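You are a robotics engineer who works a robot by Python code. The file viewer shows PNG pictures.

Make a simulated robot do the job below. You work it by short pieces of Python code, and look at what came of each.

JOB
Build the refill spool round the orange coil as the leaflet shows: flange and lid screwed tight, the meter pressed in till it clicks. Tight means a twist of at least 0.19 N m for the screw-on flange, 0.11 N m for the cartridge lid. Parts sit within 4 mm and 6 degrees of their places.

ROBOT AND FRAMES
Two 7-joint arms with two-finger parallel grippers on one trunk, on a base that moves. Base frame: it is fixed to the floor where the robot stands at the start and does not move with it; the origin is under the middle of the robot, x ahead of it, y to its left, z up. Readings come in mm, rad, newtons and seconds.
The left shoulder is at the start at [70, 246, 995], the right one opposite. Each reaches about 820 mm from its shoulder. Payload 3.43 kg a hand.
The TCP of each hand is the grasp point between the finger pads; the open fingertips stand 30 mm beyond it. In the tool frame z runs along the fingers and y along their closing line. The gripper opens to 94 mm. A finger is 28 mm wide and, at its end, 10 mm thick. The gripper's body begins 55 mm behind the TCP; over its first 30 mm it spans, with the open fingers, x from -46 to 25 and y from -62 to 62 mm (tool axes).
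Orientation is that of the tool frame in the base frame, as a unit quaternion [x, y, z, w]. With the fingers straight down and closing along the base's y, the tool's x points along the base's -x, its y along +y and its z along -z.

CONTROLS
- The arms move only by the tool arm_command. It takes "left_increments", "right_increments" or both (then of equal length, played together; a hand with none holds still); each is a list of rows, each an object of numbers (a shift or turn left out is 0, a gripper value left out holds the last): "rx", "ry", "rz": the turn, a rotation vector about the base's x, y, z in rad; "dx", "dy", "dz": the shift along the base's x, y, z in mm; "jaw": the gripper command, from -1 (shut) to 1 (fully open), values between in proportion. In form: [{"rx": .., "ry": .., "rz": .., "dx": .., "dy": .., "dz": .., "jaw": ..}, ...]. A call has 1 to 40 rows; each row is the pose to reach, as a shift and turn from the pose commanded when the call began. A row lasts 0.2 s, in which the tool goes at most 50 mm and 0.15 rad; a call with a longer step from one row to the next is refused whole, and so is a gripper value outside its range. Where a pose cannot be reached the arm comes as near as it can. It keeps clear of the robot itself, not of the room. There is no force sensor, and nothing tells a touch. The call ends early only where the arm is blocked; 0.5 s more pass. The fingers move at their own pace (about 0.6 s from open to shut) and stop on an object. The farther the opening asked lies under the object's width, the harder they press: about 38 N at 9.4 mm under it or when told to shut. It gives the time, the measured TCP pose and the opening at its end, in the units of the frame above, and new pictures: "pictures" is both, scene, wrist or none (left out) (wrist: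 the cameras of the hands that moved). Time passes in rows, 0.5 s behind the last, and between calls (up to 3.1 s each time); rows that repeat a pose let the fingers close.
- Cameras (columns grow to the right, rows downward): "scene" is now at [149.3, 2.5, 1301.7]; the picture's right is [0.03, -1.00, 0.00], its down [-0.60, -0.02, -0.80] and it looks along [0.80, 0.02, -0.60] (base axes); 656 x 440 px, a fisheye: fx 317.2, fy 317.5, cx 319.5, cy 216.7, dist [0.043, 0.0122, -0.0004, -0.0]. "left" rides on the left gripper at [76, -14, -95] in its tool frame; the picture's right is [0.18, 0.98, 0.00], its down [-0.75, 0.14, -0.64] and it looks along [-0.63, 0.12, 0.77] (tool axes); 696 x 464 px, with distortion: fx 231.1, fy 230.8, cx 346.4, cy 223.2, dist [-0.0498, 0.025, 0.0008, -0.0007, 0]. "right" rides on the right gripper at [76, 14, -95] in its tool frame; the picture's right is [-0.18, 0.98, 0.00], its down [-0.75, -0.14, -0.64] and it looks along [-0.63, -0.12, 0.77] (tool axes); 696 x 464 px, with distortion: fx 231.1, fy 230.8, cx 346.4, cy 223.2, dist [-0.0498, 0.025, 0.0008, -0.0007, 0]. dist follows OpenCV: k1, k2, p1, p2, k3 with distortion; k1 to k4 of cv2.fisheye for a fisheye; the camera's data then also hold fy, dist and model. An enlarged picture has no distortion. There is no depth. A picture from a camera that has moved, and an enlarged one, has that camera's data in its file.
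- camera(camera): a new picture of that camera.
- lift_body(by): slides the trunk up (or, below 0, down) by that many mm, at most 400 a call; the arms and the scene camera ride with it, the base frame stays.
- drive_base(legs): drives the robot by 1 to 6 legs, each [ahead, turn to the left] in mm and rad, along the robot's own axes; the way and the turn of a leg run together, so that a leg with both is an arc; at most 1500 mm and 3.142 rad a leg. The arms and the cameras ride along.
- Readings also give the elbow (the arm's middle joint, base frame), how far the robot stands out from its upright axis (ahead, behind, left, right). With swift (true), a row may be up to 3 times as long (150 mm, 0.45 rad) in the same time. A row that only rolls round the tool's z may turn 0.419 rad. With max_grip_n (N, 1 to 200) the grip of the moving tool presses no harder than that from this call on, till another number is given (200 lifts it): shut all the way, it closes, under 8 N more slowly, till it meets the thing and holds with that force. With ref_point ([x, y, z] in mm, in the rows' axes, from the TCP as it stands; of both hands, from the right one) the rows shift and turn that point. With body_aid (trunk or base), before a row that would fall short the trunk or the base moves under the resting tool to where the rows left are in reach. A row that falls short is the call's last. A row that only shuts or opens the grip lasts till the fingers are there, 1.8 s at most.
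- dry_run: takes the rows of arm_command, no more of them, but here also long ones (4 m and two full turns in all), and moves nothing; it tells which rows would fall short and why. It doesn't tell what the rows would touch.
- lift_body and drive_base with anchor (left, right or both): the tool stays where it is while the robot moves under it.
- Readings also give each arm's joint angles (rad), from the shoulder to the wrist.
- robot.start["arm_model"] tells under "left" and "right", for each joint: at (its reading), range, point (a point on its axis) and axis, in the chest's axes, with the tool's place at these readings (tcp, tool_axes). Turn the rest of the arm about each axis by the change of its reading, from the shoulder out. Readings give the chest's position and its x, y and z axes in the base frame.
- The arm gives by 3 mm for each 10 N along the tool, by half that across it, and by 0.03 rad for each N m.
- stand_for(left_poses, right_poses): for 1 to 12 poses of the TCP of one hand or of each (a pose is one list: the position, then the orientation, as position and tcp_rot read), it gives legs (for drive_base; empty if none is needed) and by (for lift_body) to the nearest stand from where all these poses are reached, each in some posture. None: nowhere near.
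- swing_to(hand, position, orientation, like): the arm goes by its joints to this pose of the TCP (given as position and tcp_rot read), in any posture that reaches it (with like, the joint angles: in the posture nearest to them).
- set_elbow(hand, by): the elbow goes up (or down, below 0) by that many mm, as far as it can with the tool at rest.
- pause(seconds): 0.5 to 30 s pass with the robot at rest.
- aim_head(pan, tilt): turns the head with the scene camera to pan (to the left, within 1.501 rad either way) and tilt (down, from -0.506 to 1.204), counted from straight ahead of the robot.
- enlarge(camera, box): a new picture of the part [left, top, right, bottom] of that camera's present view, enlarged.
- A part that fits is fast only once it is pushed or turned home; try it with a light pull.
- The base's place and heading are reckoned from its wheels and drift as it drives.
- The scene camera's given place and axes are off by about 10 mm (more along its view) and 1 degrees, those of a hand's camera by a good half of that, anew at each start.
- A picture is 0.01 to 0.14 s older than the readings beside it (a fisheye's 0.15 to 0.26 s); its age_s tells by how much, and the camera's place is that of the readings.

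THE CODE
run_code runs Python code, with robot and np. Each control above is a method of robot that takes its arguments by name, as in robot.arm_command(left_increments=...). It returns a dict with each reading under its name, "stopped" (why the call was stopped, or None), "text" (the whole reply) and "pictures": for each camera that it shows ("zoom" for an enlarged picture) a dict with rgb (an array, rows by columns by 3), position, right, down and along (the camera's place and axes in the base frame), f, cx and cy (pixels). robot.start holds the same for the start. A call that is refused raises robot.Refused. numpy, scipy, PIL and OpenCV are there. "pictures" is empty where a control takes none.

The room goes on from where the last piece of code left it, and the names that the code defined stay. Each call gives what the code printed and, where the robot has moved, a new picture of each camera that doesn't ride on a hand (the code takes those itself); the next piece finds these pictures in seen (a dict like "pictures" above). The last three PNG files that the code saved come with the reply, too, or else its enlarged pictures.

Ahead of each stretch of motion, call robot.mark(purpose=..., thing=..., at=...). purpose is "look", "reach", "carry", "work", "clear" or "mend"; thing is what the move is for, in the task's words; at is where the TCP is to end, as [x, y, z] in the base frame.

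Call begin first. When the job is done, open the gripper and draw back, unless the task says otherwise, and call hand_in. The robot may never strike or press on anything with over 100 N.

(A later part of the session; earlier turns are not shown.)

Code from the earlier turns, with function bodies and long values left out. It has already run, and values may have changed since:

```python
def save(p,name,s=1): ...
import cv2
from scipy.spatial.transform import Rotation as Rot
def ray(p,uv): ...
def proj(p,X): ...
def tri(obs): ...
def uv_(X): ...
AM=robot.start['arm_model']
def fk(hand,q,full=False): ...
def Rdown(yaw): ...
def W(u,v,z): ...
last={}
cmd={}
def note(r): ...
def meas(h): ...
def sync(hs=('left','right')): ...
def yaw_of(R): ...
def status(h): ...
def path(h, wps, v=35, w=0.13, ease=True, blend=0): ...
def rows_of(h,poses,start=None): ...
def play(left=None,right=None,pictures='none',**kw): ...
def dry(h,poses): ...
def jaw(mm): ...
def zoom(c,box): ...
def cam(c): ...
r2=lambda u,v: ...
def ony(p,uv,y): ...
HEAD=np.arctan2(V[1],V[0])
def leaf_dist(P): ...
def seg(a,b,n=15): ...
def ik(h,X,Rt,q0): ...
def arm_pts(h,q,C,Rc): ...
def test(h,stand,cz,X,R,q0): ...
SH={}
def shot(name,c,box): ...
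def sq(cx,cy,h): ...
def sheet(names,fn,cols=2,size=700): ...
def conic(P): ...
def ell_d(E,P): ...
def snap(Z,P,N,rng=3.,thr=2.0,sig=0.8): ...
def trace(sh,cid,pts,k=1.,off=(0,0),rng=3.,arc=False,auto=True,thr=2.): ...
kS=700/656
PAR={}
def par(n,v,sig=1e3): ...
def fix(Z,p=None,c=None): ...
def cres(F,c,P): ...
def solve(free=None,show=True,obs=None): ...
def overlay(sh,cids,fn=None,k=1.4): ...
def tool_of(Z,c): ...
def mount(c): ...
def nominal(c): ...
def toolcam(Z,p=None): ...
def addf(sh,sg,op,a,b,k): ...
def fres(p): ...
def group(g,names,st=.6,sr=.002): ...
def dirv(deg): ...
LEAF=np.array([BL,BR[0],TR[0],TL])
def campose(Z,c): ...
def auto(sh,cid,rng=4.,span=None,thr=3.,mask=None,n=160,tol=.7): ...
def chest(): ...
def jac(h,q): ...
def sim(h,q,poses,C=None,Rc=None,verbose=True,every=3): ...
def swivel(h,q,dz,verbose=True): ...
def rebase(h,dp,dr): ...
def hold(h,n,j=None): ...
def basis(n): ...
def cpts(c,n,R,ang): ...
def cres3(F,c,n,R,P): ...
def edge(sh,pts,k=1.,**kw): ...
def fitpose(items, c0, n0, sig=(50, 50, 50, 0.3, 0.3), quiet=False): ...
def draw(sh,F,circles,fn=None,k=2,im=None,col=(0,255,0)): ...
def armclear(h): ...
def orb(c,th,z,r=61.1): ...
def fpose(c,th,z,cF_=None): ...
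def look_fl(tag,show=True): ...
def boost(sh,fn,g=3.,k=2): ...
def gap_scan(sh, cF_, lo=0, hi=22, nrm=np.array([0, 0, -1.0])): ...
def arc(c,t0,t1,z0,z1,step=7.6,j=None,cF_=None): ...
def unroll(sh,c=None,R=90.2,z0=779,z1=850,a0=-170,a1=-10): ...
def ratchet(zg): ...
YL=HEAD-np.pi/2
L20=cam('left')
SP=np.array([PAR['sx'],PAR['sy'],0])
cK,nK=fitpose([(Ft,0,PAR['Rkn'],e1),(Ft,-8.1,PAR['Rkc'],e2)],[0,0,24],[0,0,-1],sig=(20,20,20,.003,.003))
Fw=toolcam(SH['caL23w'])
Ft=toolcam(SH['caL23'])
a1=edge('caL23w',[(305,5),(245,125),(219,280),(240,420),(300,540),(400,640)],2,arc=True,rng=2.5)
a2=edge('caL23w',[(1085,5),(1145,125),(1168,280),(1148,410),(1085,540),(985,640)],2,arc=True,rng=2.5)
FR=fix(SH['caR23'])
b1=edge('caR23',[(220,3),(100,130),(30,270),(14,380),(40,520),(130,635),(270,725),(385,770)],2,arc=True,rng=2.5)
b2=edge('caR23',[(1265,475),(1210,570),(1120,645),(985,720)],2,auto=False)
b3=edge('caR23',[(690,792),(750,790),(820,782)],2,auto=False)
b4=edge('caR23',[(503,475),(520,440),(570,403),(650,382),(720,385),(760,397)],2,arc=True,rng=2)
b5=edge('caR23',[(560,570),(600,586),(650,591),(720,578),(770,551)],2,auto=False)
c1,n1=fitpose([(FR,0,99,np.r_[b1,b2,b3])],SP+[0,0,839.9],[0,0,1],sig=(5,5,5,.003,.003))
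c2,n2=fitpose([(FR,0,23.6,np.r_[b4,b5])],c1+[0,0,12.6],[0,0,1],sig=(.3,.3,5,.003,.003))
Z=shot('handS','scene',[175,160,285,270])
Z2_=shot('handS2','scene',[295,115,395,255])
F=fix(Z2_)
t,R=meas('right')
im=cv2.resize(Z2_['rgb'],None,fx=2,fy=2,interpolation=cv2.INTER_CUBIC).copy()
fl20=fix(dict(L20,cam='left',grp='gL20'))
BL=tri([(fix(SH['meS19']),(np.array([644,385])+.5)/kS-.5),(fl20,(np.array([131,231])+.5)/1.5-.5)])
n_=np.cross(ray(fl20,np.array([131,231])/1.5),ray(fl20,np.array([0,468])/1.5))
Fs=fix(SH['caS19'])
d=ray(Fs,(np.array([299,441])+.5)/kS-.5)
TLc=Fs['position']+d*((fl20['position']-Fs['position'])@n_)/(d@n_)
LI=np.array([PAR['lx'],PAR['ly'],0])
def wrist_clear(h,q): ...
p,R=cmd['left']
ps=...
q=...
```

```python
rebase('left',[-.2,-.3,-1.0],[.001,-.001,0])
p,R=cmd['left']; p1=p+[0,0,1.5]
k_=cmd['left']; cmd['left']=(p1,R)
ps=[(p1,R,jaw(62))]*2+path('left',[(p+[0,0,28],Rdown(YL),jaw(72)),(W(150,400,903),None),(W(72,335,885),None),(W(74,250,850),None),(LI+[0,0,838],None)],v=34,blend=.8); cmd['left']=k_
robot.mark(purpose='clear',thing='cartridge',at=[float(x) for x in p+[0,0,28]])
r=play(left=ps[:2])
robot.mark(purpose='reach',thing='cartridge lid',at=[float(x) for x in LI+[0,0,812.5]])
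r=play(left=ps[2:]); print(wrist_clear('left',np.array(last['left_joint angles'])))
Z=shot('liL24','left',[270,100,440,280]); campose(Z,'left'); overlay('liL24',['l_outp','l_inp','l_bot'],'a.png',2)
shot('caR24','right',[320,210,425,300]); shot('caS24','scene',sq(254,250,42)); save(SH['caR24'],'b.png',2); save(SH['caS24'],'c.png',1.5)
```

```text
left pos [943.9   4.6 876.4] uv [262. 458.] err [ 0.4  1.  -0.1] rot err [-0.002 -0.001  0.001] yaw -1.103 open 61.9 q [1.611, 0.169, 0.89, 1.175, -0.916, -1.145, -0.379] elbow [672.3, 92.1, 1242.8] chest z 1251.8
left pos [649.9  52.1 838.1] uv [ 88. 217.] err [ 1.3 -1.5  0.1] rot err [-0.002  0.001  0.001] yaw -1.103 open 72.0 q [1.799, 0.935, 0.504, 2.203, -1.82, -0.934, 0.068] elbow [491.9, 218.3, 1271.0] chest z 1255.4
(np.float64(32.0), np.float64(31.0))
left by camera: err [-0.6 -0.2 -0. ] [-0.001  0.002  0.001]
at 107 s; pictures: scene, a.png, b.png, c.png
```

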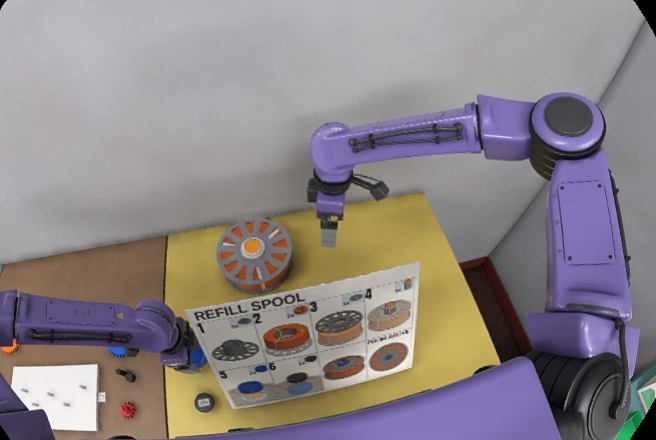

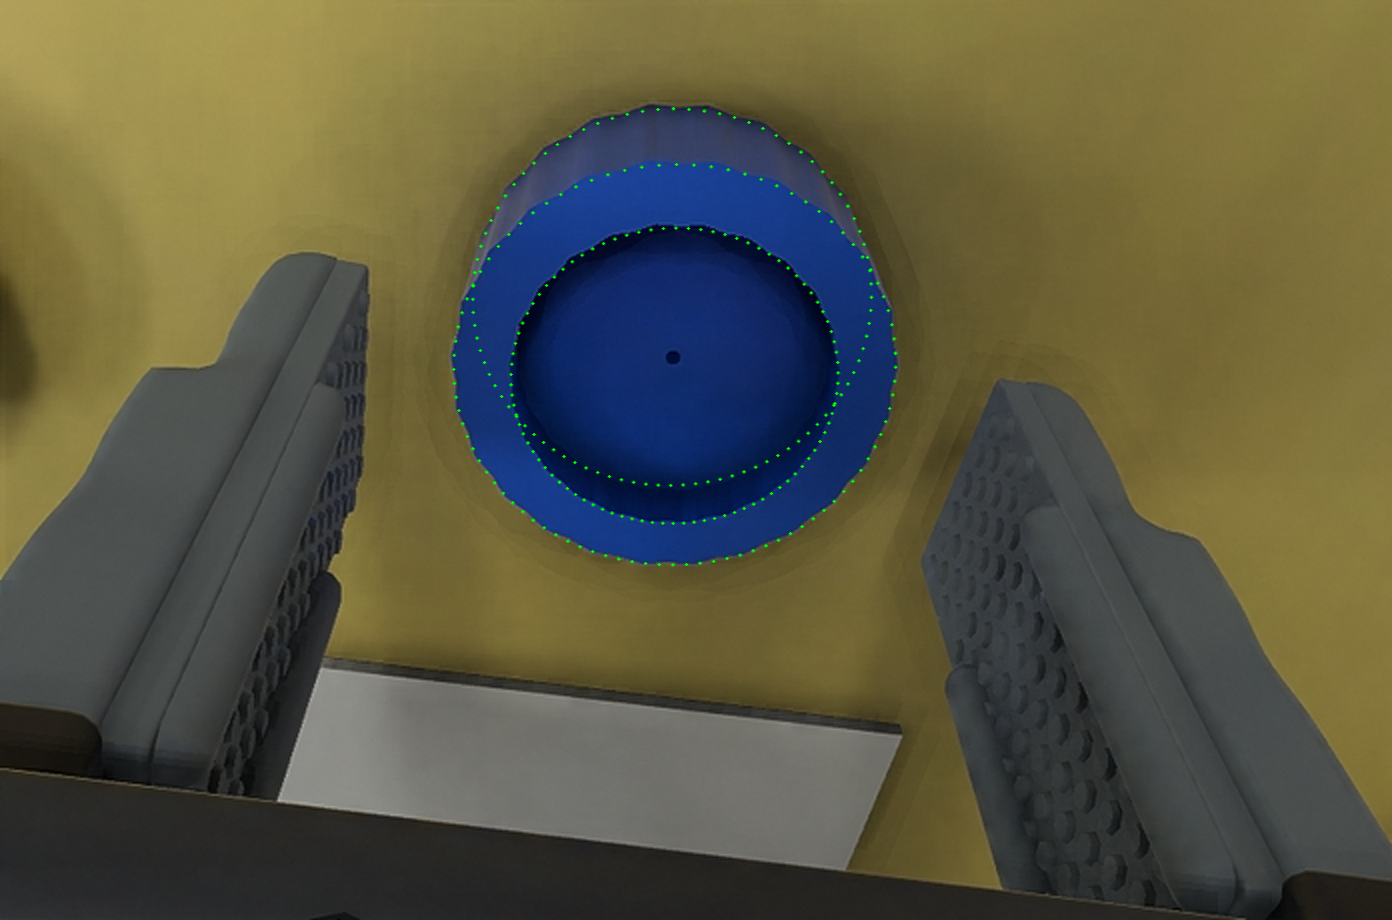

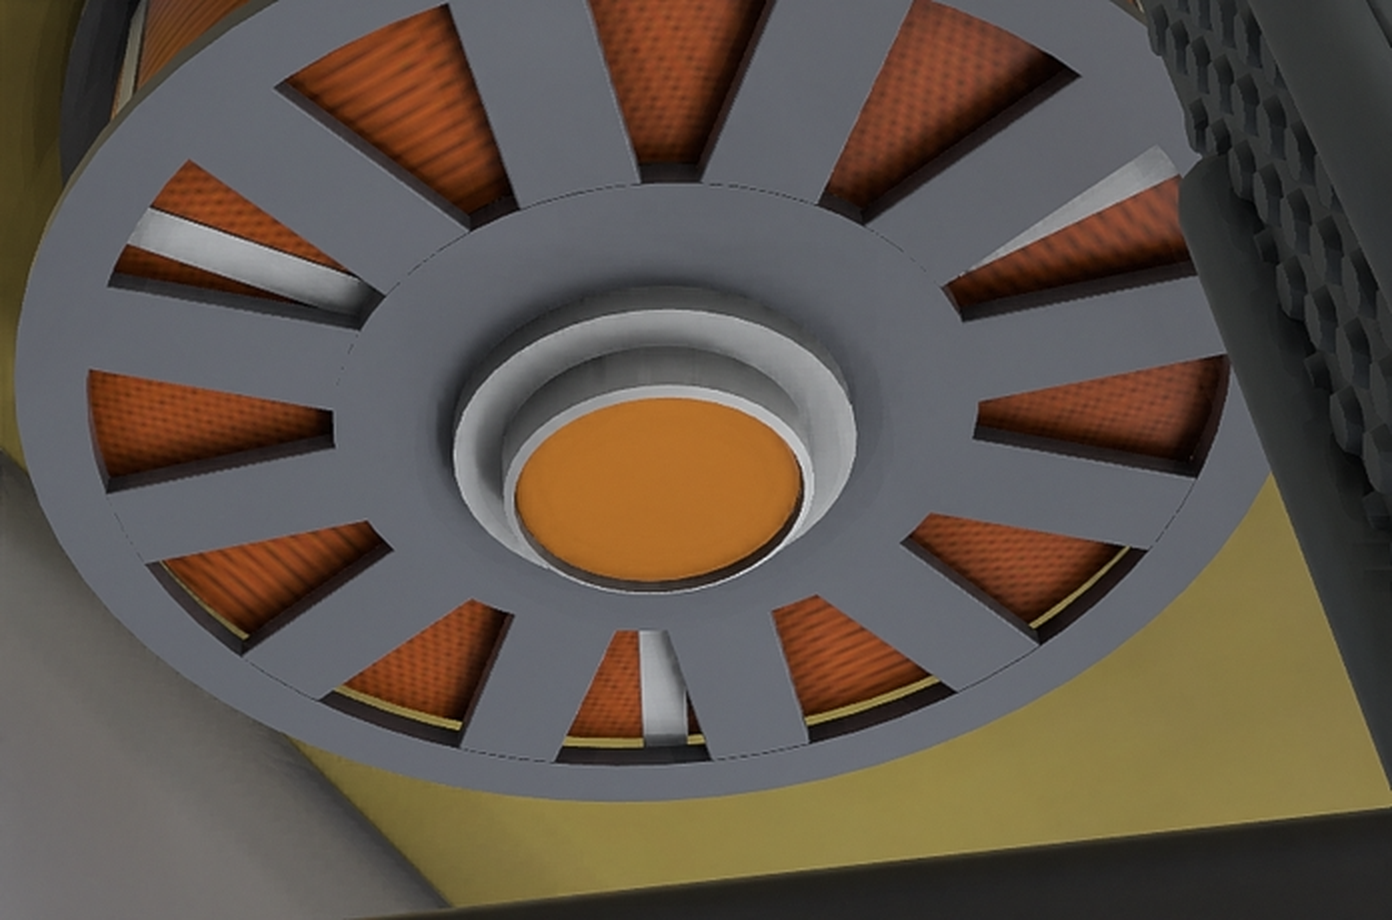

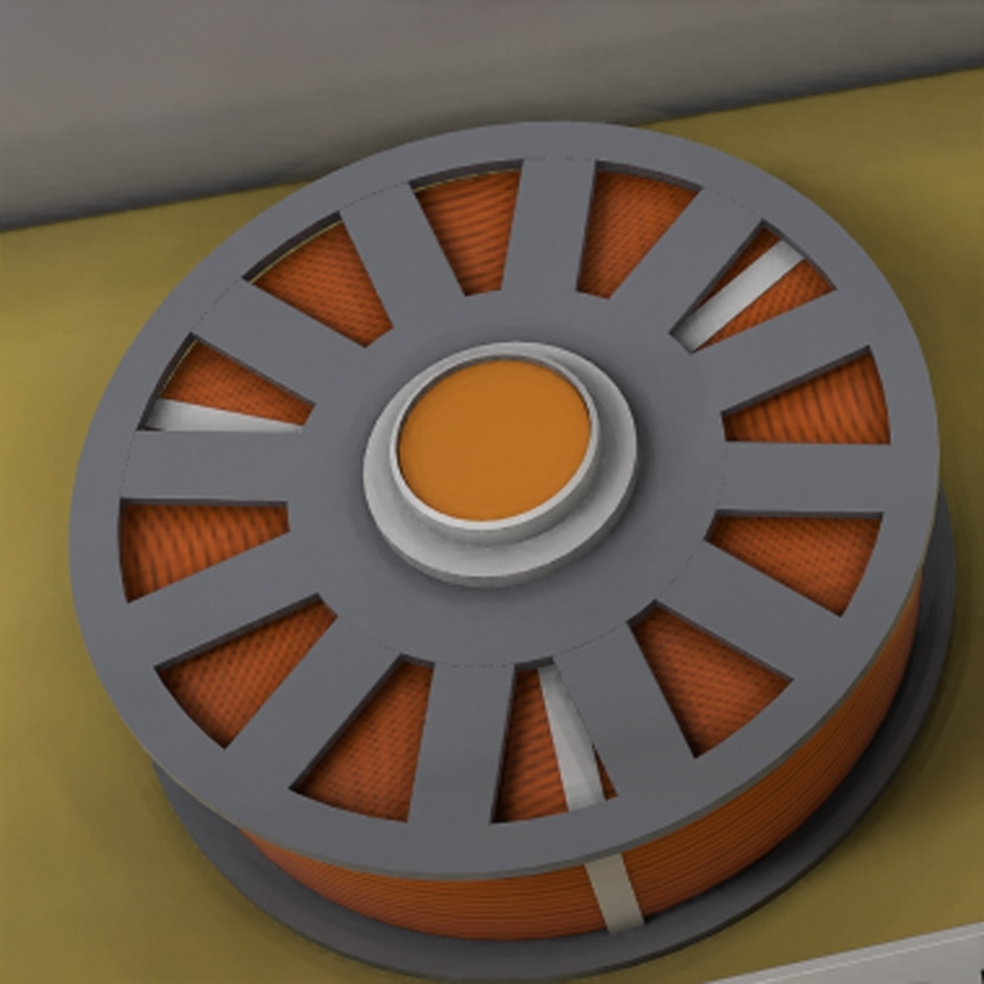

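```python
rebase('left',[-.1,-.3,0],[-.001,.001,0.001])
g=LI+[0,0,812.4]
ps=path('left',[(g,Rdown(YL),jaw(66))],v=10)
r=play(left=ps)
if not r['stopped'] and abs(last['left_position'][2]-812.4)<3.5:
    r=play(left=hold('left',2,-1),max_grip_n=32)
if not r['stopped'] and 52<last['left_opening']<58:
    Y=lambda d:Rdown(HEAD+np.radians(d))
    ps=path('left',[(LI+[0,0,838],None),(W(74,255,855),None),(W(74,335,888),Y(-80)),(W(130,400,906),Y(-35)),(W(215,445,908),Y(30)),(SP+[0,0,902],Y(80)),(SP+[0,0,893],Y(97))],v=32,w=.145,blend=.8)
    dry('left',ps); q=sim('left',last['left_joint angles'],ps,every=6)
    robot.mark(purpose='carry',thing='cartridge lid',at=[float(x) for x in SP+[0,0,884]])
    if abs(q[6])<2.9: r=play(left=ps)
Z=shot('liL25','left',[270,90,440,270]); campose(Z,'left'); shot('liL25w','left',[100,20,600,330]); shot('liR25','right',[320,210,425,300])
overlay('liL25w',['s_rim'],'a.png',2); save(SH['liL25'],'b.png',2); save(SH['liR25'],'c.png',2)
```

```text
left pos [649.1  53.3 813. ] uv [ 86. 216.] err [ 0.5 -0.3  0.6] rot err [-0.002  0.004  0.001] yaw -1.103 open 65.8 q [1.712, 0.888, 0.518, 2.133, -1.88, -0.878, 0.086] elbow [505.3, 219.1, 1256.1] chest z 1255.4
left pos [649.2  53.6 812.7] uv [ 86. 217.] err [ 0.6 -0.   0.3] rot err [-0.002  0.004  0.001] yaw -1.103 open 54.6 q [1.71, 0.888, 0.518, 2.131, -1.88, -0.876, 0.086] elbow [505.3, 219.1, 1256.1] chest z 1255.4
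left hand would fall short: row 28, 29 (row 28: joint 7 at its end (1 is at the shoulder); short by 2.0 mm and 0.192 rad; another posture of the arm reaches the last pose; with body_aid the robot looks for a place from which the rows are in reach)
0 [ 1.75  0.91  0.51  2.16 -1.86 -0.9   0.08] elbow [-129.  156.] 1263.0 clear 74.0 err 0.0
6 [ 1.9   0.79  0.63  1.88 -1.27 -0.98 -0.05] elbow [-103.  178.] 1304.0 clear 144.0 err 0.0
12 [ 1.89  0.49  0.66  1.63 -0.99 -0.97  0.71] elbow [-31. 223.] 1315.0 clear 178.0 err 0.0
18 [ 1.87  0.21  0.61  1.41 -0.72 -0.94  1.47] elbow [ 45. 246.] 1318.0 clear 194.0 err 0.0
24 [ 1.86 -0.02  0.5   1.25 -0.45 -0.91  2.21] elbow [109. 250.] 1314.0 clear 198.0 err 0.0
28 [ 1.85 -0.1   0.42  1.2  -0.33 -0.88  2.56] elbow [129. 249.] 1310.0 clear 193.0 err 0.0
left pos [944.6   3.7 892.6] uv [264. 458.] err [ 0.8  0.9 -0.4] rot err [0.002 0.004 0.001] yaw 2.161 open 54.6 q [1.866, -0.099, 0.414, 1.21, -0.321, -0.881, 2.56] elbow [698.2, 30.8, 1308.0] chest z 1252.1
left by camera: err [ 0.8  1.5 -0.6] [ 0.003 -0.    -0.002]
at 115 s; pictures: scene, a.png, b.png, c.png
```

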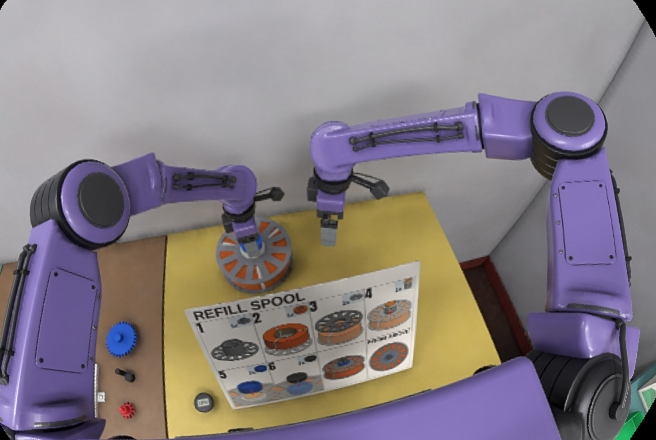

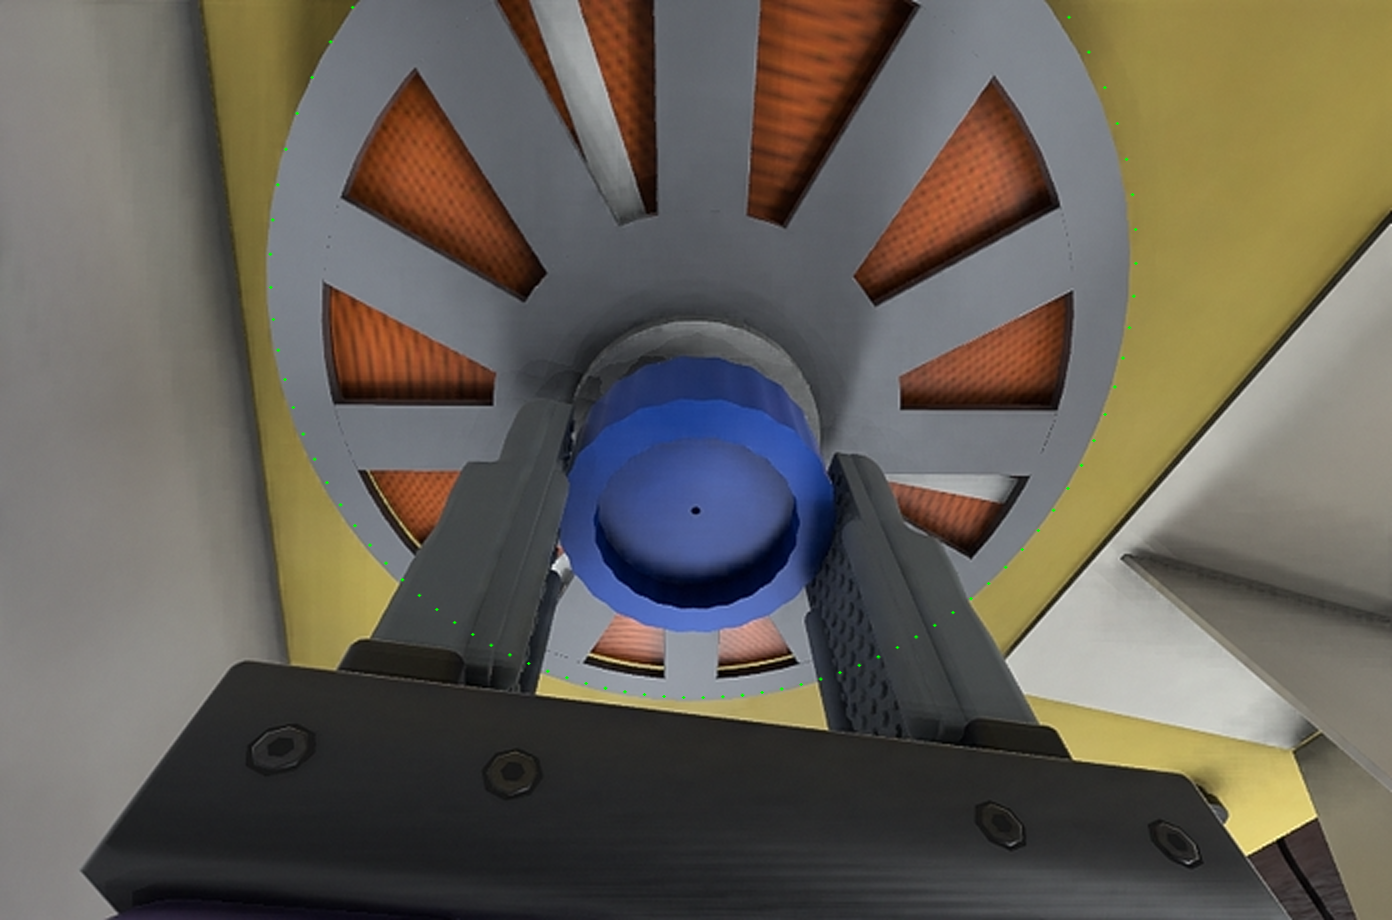

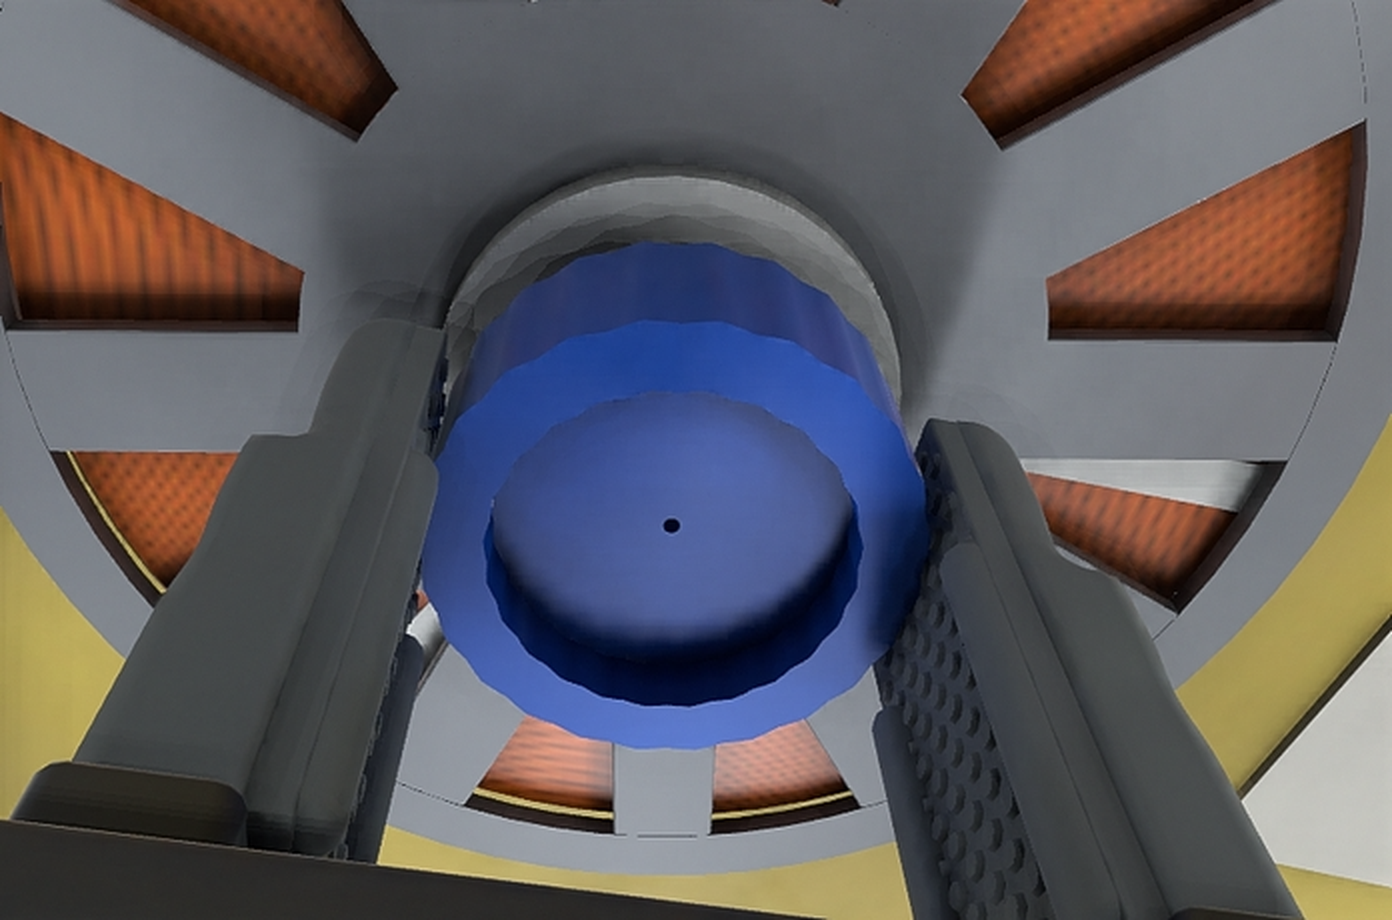

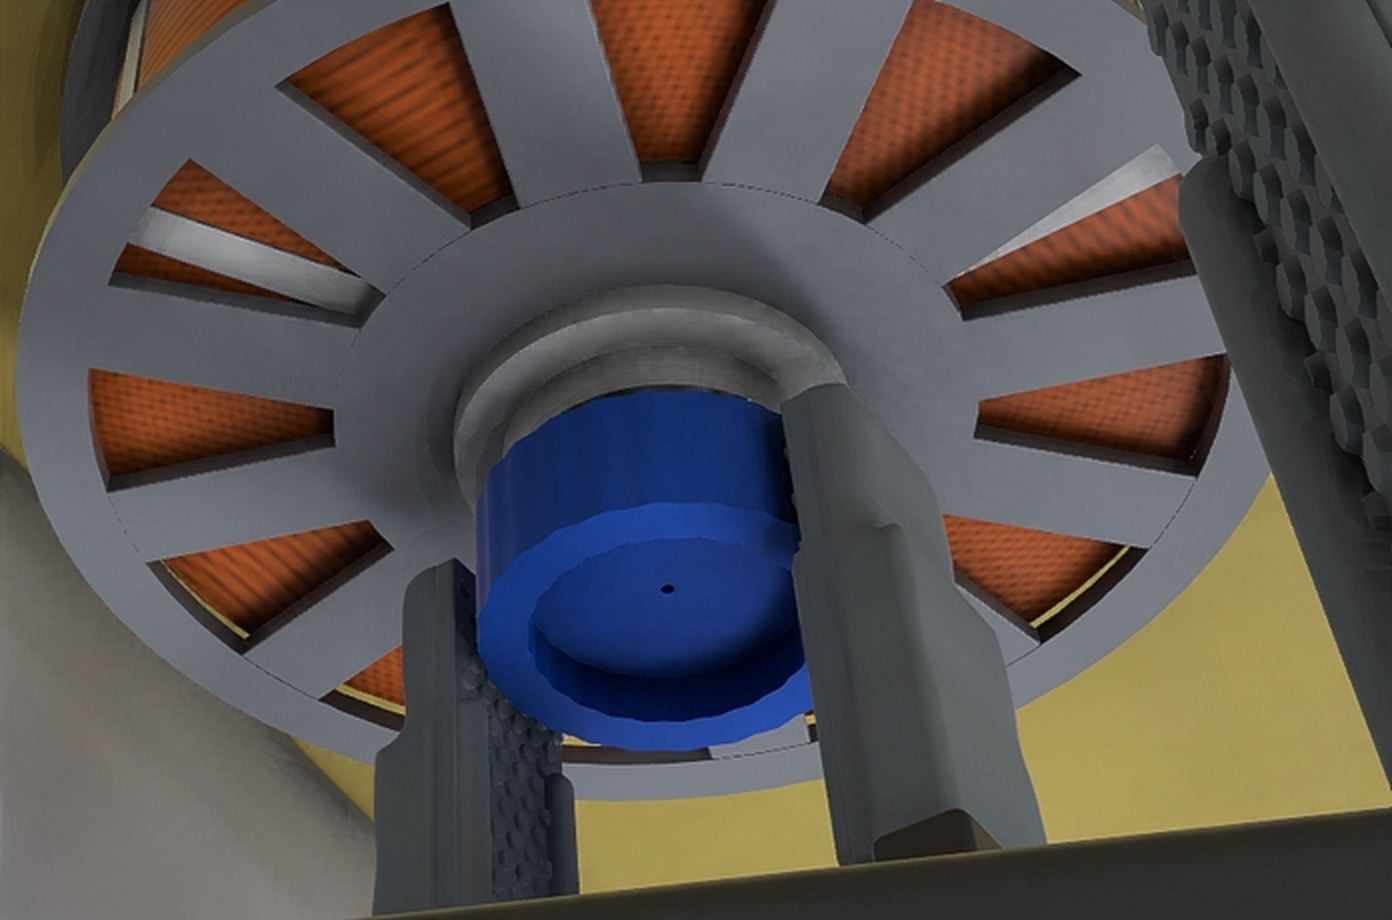

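```python
def grab(sh,F,c,n,R,spans,rng=5.,thr=2.5,m=60):
    out=[]
    for a0,a1 in spans:
        a=np.radians(np.linspace(a0,a1,m)); A=proj(F,cpts(c,n,R,a)); T=proj(F,cpts(c,n,R,a+1e-3))-A; N=np.c_[T[:,1],-T[:,0]]/np.linalg.norm(T,axis=1)[:,None]
        Q,ok=snap(SH[sh],A,N,rng,thr); out.append(Q[ok])
    return np.vstack(out)
DN=np.array([0,0,-1.])
def dots(im,P,k=2,col=(255,0,0)):
    for u,v in (P+.5)*k-.5: cv2.circle(im,(int(u*16),int(v*16)),18,col,-1,cv2.LINE_AA,4)
def lid_in_tool(sh,c0,its=2):
    F=toolcam(SH[sh]); c=np.array(c0,float); n=DN
    for it in range(its):
        e1=grab(sh,F,c,n,27.65,[(-50,50),(125,235)],rng=6 if it==0 else 4); e2=grab(sh,F,c,n,20.55,[(-60,60),(100,260)],rng=6 if it==0 else 4); e3=grab(sh,F,c-n*20.8,n,27.65,[(-45,45)],rng=6 if it==0 else 4)
        c,n=fitpose([(F,0,27.65,e1),(F,0,20.55,e2),(F,-20.8,27.65,e3)],c,DN,sig=(20,20,20,.01,.01),quiet=it<its-1)
    return c,n,np.vstack([e1,e2,e3])
cL,nL,E=lid_in_tool('liL25',[0,0,14.5])
Ft=toolcam(SH['liL25']); Fw=toolcam(SH['liL25w'])
a1=edge('liL25w',[(352,5),(295,115),(266,270),(285,400),(335,510),(400,582)],2,arc=True,rng=2.5)
a2=edge('liL25w',[(1050,5),(1105,115),(1131,270),(1110,400),(1050,525),(975,600)],2,arc=True,rng=2.5)
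a3=edge('liL25w',[(545,677),(620,694),(690,700),(750,697),(815,685)],2,auto=False)
cs,ns=fitpose([(Fw,0,99,np.r_[a1,a2,a3])],[0,0,52],DN,sig=(20,20,20,.004,.004))
a4=edge('liL25',[(455,300),(500,243),(570,195),(670,176),(770,195),(840,245),(885,320),(899,385)],2,arc=True,rng=2.)
ck,nk=fitpose([(Ft,0,31.1,a4)],cs+DN*4.6,ns,sig=(5,5,.3,.001,.001))
im=draw('liL25',Ft,[(cL,nL,27.65),(cL,nL,20.55),(cL-20.8*nL,nL,27.65),(ck,nk,31.1)]); dots(im,E); save(im,'a.png')
print('collar-lid in tool',ck-cL,'world',cmd['left'][1].apply(ck-cL))
```

```text
120 rms 0.82; 120 rms 0.52; 59 rms 0.68; 
centre [-0.11 -0.02 11.61] normal [-0.    -0.001 -1.   ] sd [0.05  0.043 0.104 0.002 0.003]
134 rms 0.19; 
centre [-0.3   0.77 52.06] normal [ 0.    -0.001 -1.   ] sd [0.19  0.153 0.171 0.004 0.003]
72 rms 0.25; 
centre [-1.21 -0.09 47.35] normal [ 0.    -0.001 -1.   ] sd [0.078 0.067 0.271 0.001 0.001]
collar-lid in tool [-1.097 -0.074 35.743] world [ -0.548   0.953 -35.743]
at 115 s; pictures: a.png
```

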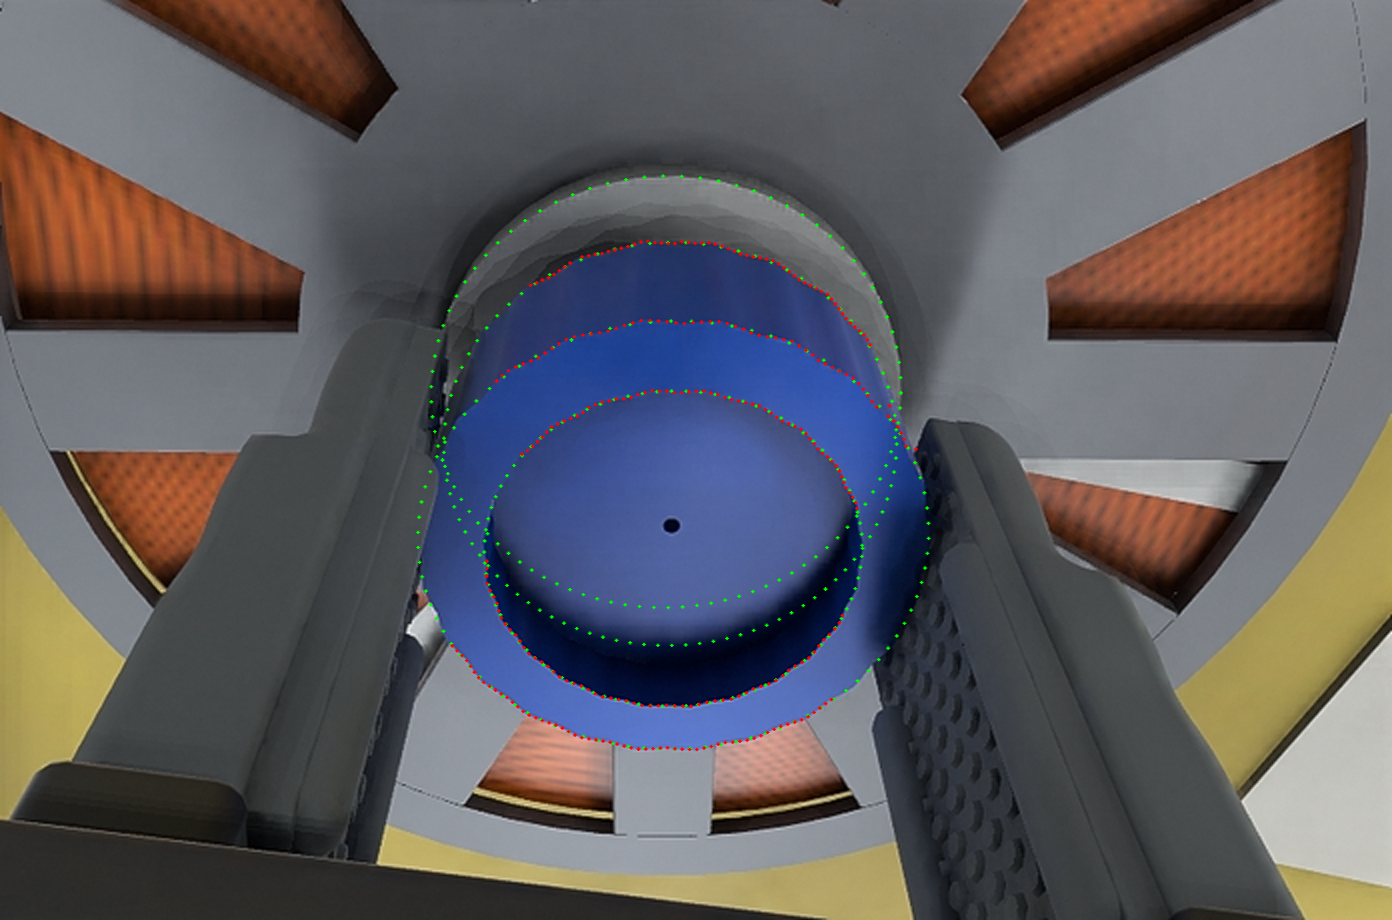

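```python
c24,n24,E24=lid_in_tool('liL24',[0,0,39.9])
FR=fix(SH['liR25'])
e1=edge('liR25',[(457,420),(490,365),(560,325),(660,308),(750,320),(810,350)],2,arc=True,rng=2)
cc,nn=fitpose([(FR,0,31.1,e1)],SP+[0,0,844.5],[0,0,1],sig=(5,5,.01,.001,.001))
for z in (878,881):
    pass
cl=cc+[0.55,-.95,35.0]
for it in range(2):
    f1=grab('liR25',FR,cl,[0,0,1],27.65,[(-130,-20),(20,170)],rng=7); f2=grab('liR25',FR,cl,[0,0,1],20.55,[(-110,170)],rng=7); f3=grab('liR25',FR,cl-[0,0,20.8],[0,0,1],27.65,[(-100,-10)],rng=7)
    cl,nl=fitpose([(FR,0,27.65,f1),(FR,0,20.55,f2),(FR,-20.8,27.65,f3)],cl,[0,0,1],sig=(.2,.2,5,.003,.003))
im=draw('liR25',FR,[(cl,nl,27.65),(cl,nl,20.55),(cl-20.8*nl,nl,27.65),(cc,nn,31.1)]); dots(im,np.vstack([f1,f2,f3])); save(im,'a.png'); print(cl-cc)
```

```text
120 rms 0.65; 120 rms 0.48; 60 rms 0.8; 
centre [ 1.24  0.35 37.87] normal [ 0.    -0.001 -1.   ] sd [0.054 0.049 0.137 0.002 0.004]
42 rms 0.5; 
centre [942.51   5.21 844.5 ] normal [-0.  0.  1.] sd [0.148 0.07  0.01  0.001 0.001]
114 rms 2.05; 60 rms 1.13; 60 rms 2.14; 
centre [942.76   3.71 880.23] normal [-0.003 -0.007  1.   ] sd [0.048 0.177 0.151 0.002 0.002]
107 rms 1.74; 60 rms 1.09; 60 rms 2.09; 
centre [942.71   3.04 880.83] normal [-0.001 -0.007  1.   ] sd [0.047 0.176 0.151 0.002 0.002]
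[ 0.2   -2.175 36.332]
at 115 s; pictures: a.png
```

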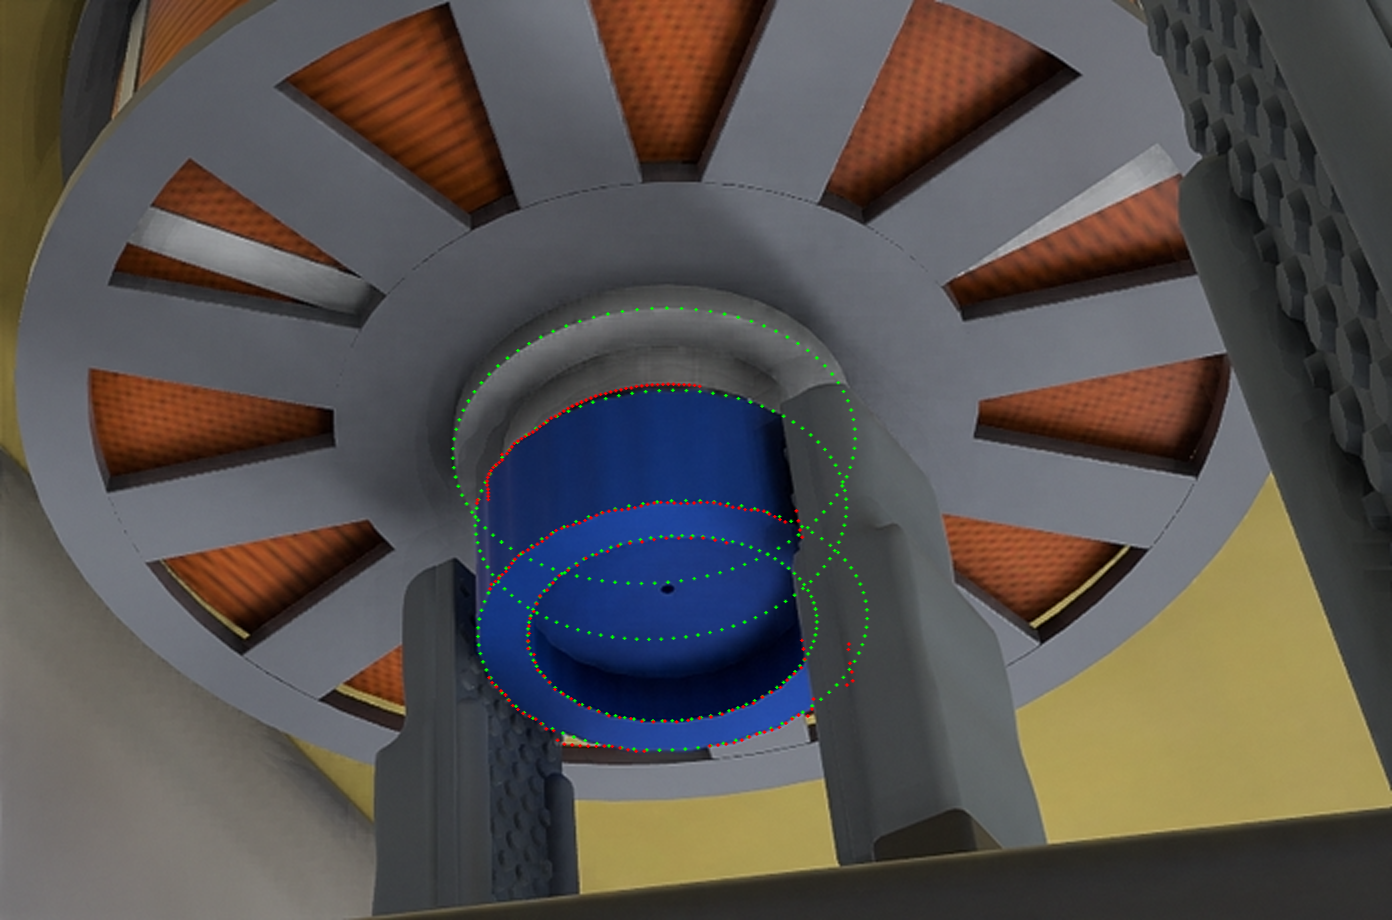

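```python
p,R=cmd['left']; p=p+[-.3,.6,0]; PL0=p.copy()
r=play(left=[(p+[0,0,-d],R,None) for d in (1.5,4.5,7.5,9.5,11)])
def lid_gap(tag,c0=None,show=None):
    Z=shot('liL'+tag,'left',[270,90,440,270]); campose(Z,'left'); Zw=shot('liL'+tag+'w','left',[100,20,600,330]); shot('liR'+tag,'right',[335,225,410,290])
    return Z
lid_gap('26')
def flange_in_tool(sh,z0,quiet=False):
    F=toolcam(SH[sh]); c=np.array([0,0,z0],float)
    for rng in (12,4,2.5):
        e=grab(sh,F,c,DN,99,[(62,125),(-125,-62)],rng=rng,thr=4)
        r_=cres3(F,c,DN,99,e); 
        c,n=fitpose([(F,0,99,e)],c,DN,sig=(20,20,20,.003,.003),quiet=quiet or rng>3)
    return c,n
cs,ns=flange_in_tool('liL26w',42); cL,nL,E=lid_in_tool('liL26',[0,0,11.6]); print('lid top over flange (scale 1)',cs[2]-cL[2])
save(SH['liL26'],'a.png',2); save(SH['liR26'],'b.png',2)
```

```text
left pos [943.9   4.2 883.5] uv [263. 458.] err [0.4 0.8 1.5] rot err [ 0.003  0.001 -0.004] yaw 2.156 open 54.6 q [1.84, -0.105, 0.405, 1.187, -0.325, -0.871, 2.552] elbow [698.4, 28.3, 1302.4] chest z 1252.2
left by camera: err [0.8 1.5 0.9] [ 0.001  0.    -0.003]
107 rms 0.1; 
centre [ 0.13  1.17 42.64] normal [-0. -0. -1.] sd [0.305 0.187 0.115 0.003 0.003]
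118 rms 0.95; 120 rms 0.52; 60 rms 0.86; 
centre [-0.1  -0.01 11.56] normal [-0.002 -0.    -1.   ] sd [0.05  0.043 0.104 0.002 0.003]
lid top over flange (scale 1) 31.081507088979926
at 117 s; pictures: scene, a.png, b.png
```

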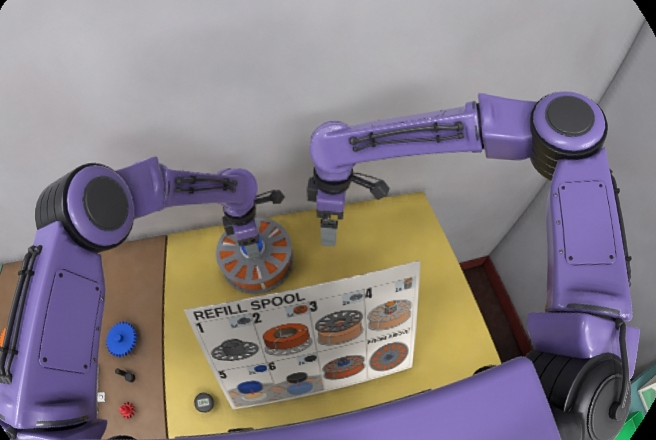

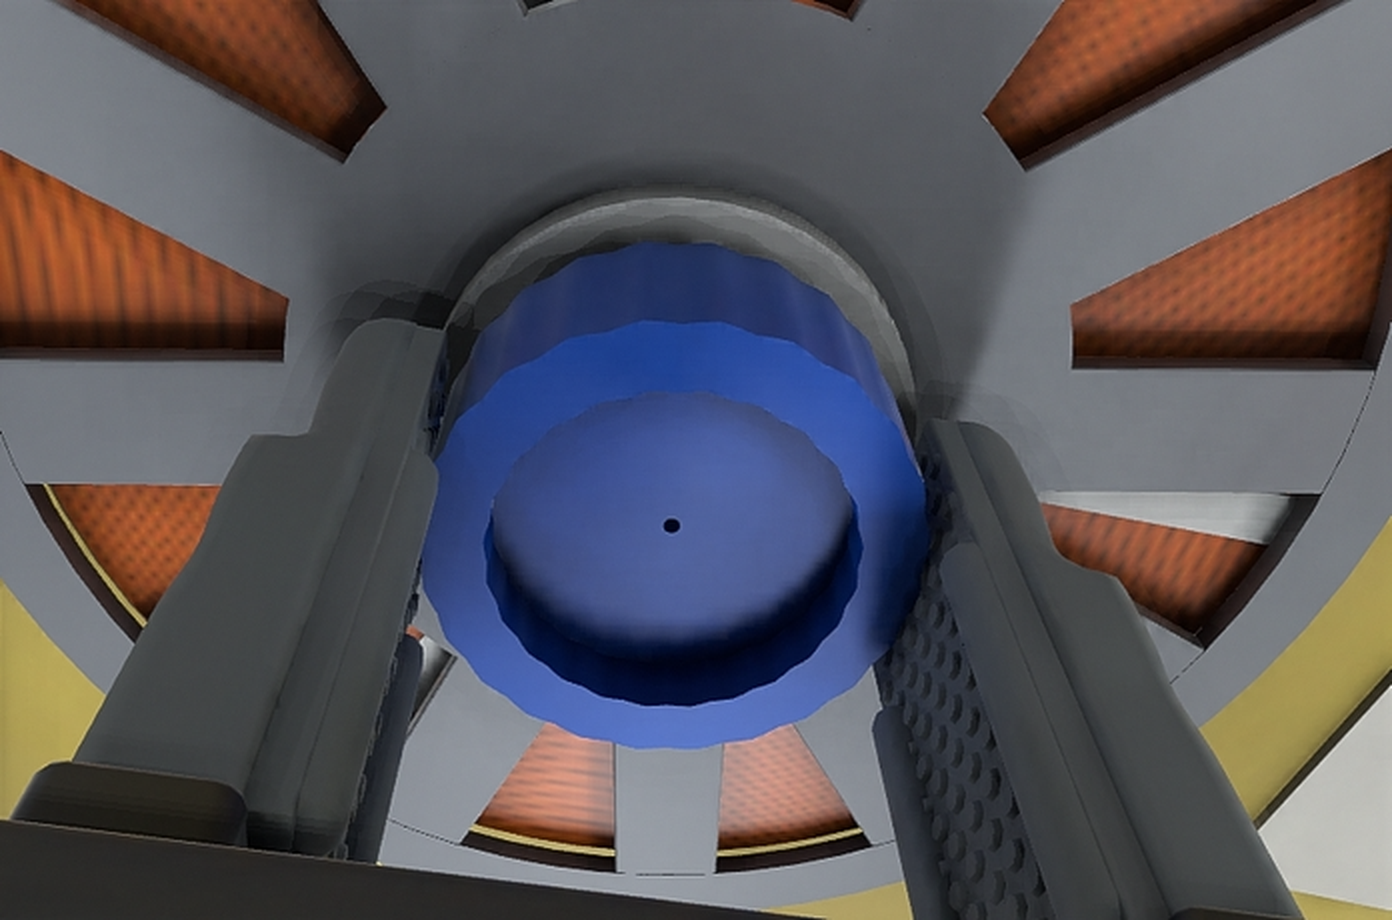

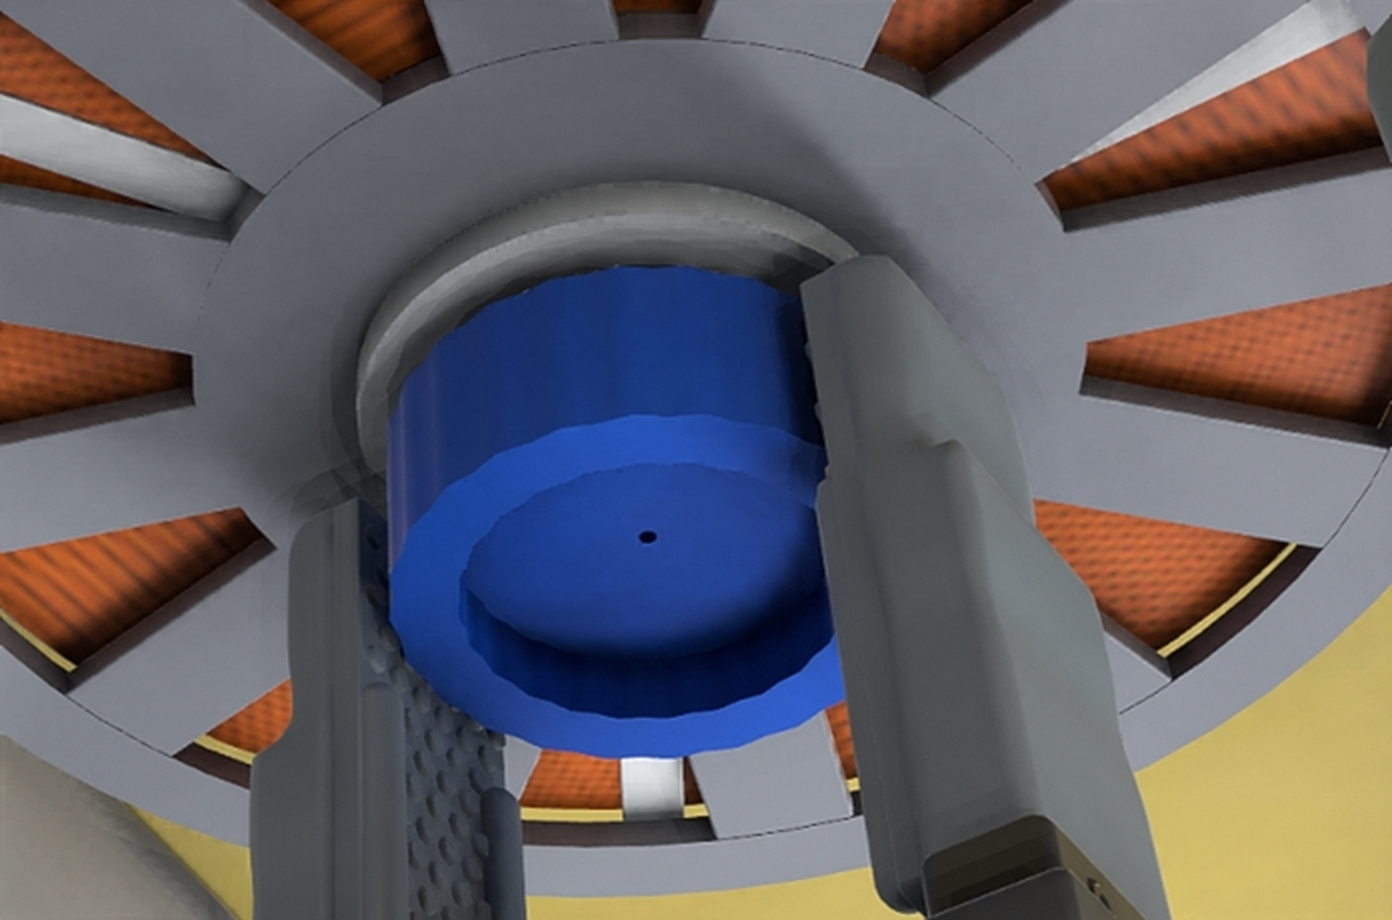

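```python
def roll(h,ang,step=0.3,dz=0.,pre=1,jawv=None,post=None,**kw):
    n=int(np.ceil(abs(ang)/step))+1; w=np.ones(n); w[[0,-1]]=.5; a=np.cumsum(w)/w.sum()*ang
    rows=[dict(dz=float(dz)) for _ in range(pre)]+[dict(dz=float(dz),rz=float(x)) for x in a]
    if jawv is not None:
        for x in rows: x['jaw']=float(jawv)
    for j in (post or []): rows.append(dict(rows[-1],jaw=float(j)))
    r=note(robot.arm_command(**{h+'_increments':rows},**kw))
    cmd[h]=(cmd[h][0]+[0,0,dz],Rot.from_rotvec([0,0,ang])*cmd[h][1])
    if r['stopped']: print('STOPPED',r['text'])
    status(h); return r
robot.mark(purpose='work',thing='cartridge lid',at=[float(x) for x in cmd['left'][0]+[0,0,-4]])
r=roll('left',-np.radians(300),dz=-4.0)
lid_gap('27')
cs,ns=flange_in_tool('liL27w',40); cL,nL,E=lid_in_tool('liL27',[0,0,11.6]); print('lid top over flange (scale 1)',cs[2]-cL[2])
save(SH['liL27'],'a.png',2); save(SH['liR27'],'b.png',2)
```

```text
left pos [944.4   3.8 882.2] uv [263. 458.] err [0.9 0.4 4.2] rot err [0.002 0.    0.003] yaw -3.074 open 54.6 q [1.419, 0.272, 1.229, 1.169, -1.169, -1.377, -2.236] elbow [654.7, 108.6, 1202.2] chest z 1255.2
left by camera: err [1.  1.3 2.8] [0.002 0.001 0.   ]
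107 rms 0.1; 
centre [-1.18  0.97 40.09] normal [ 0. -0. -1.] sd [0.306 0.189 0.113 0.003 0.003]
116 rms 0.92; 120 rms 0.56; 55 rms 0.77; 
centre [-0.2   0.01 11.73] normal [ 0.001 -0.002 -1.   ] sd [0.05  0.043 0.104 0.002 0.003]
lid top over flange (scale 1) 28.361972332238054
at 121 s; pictures: scene, a.png, b.png
```

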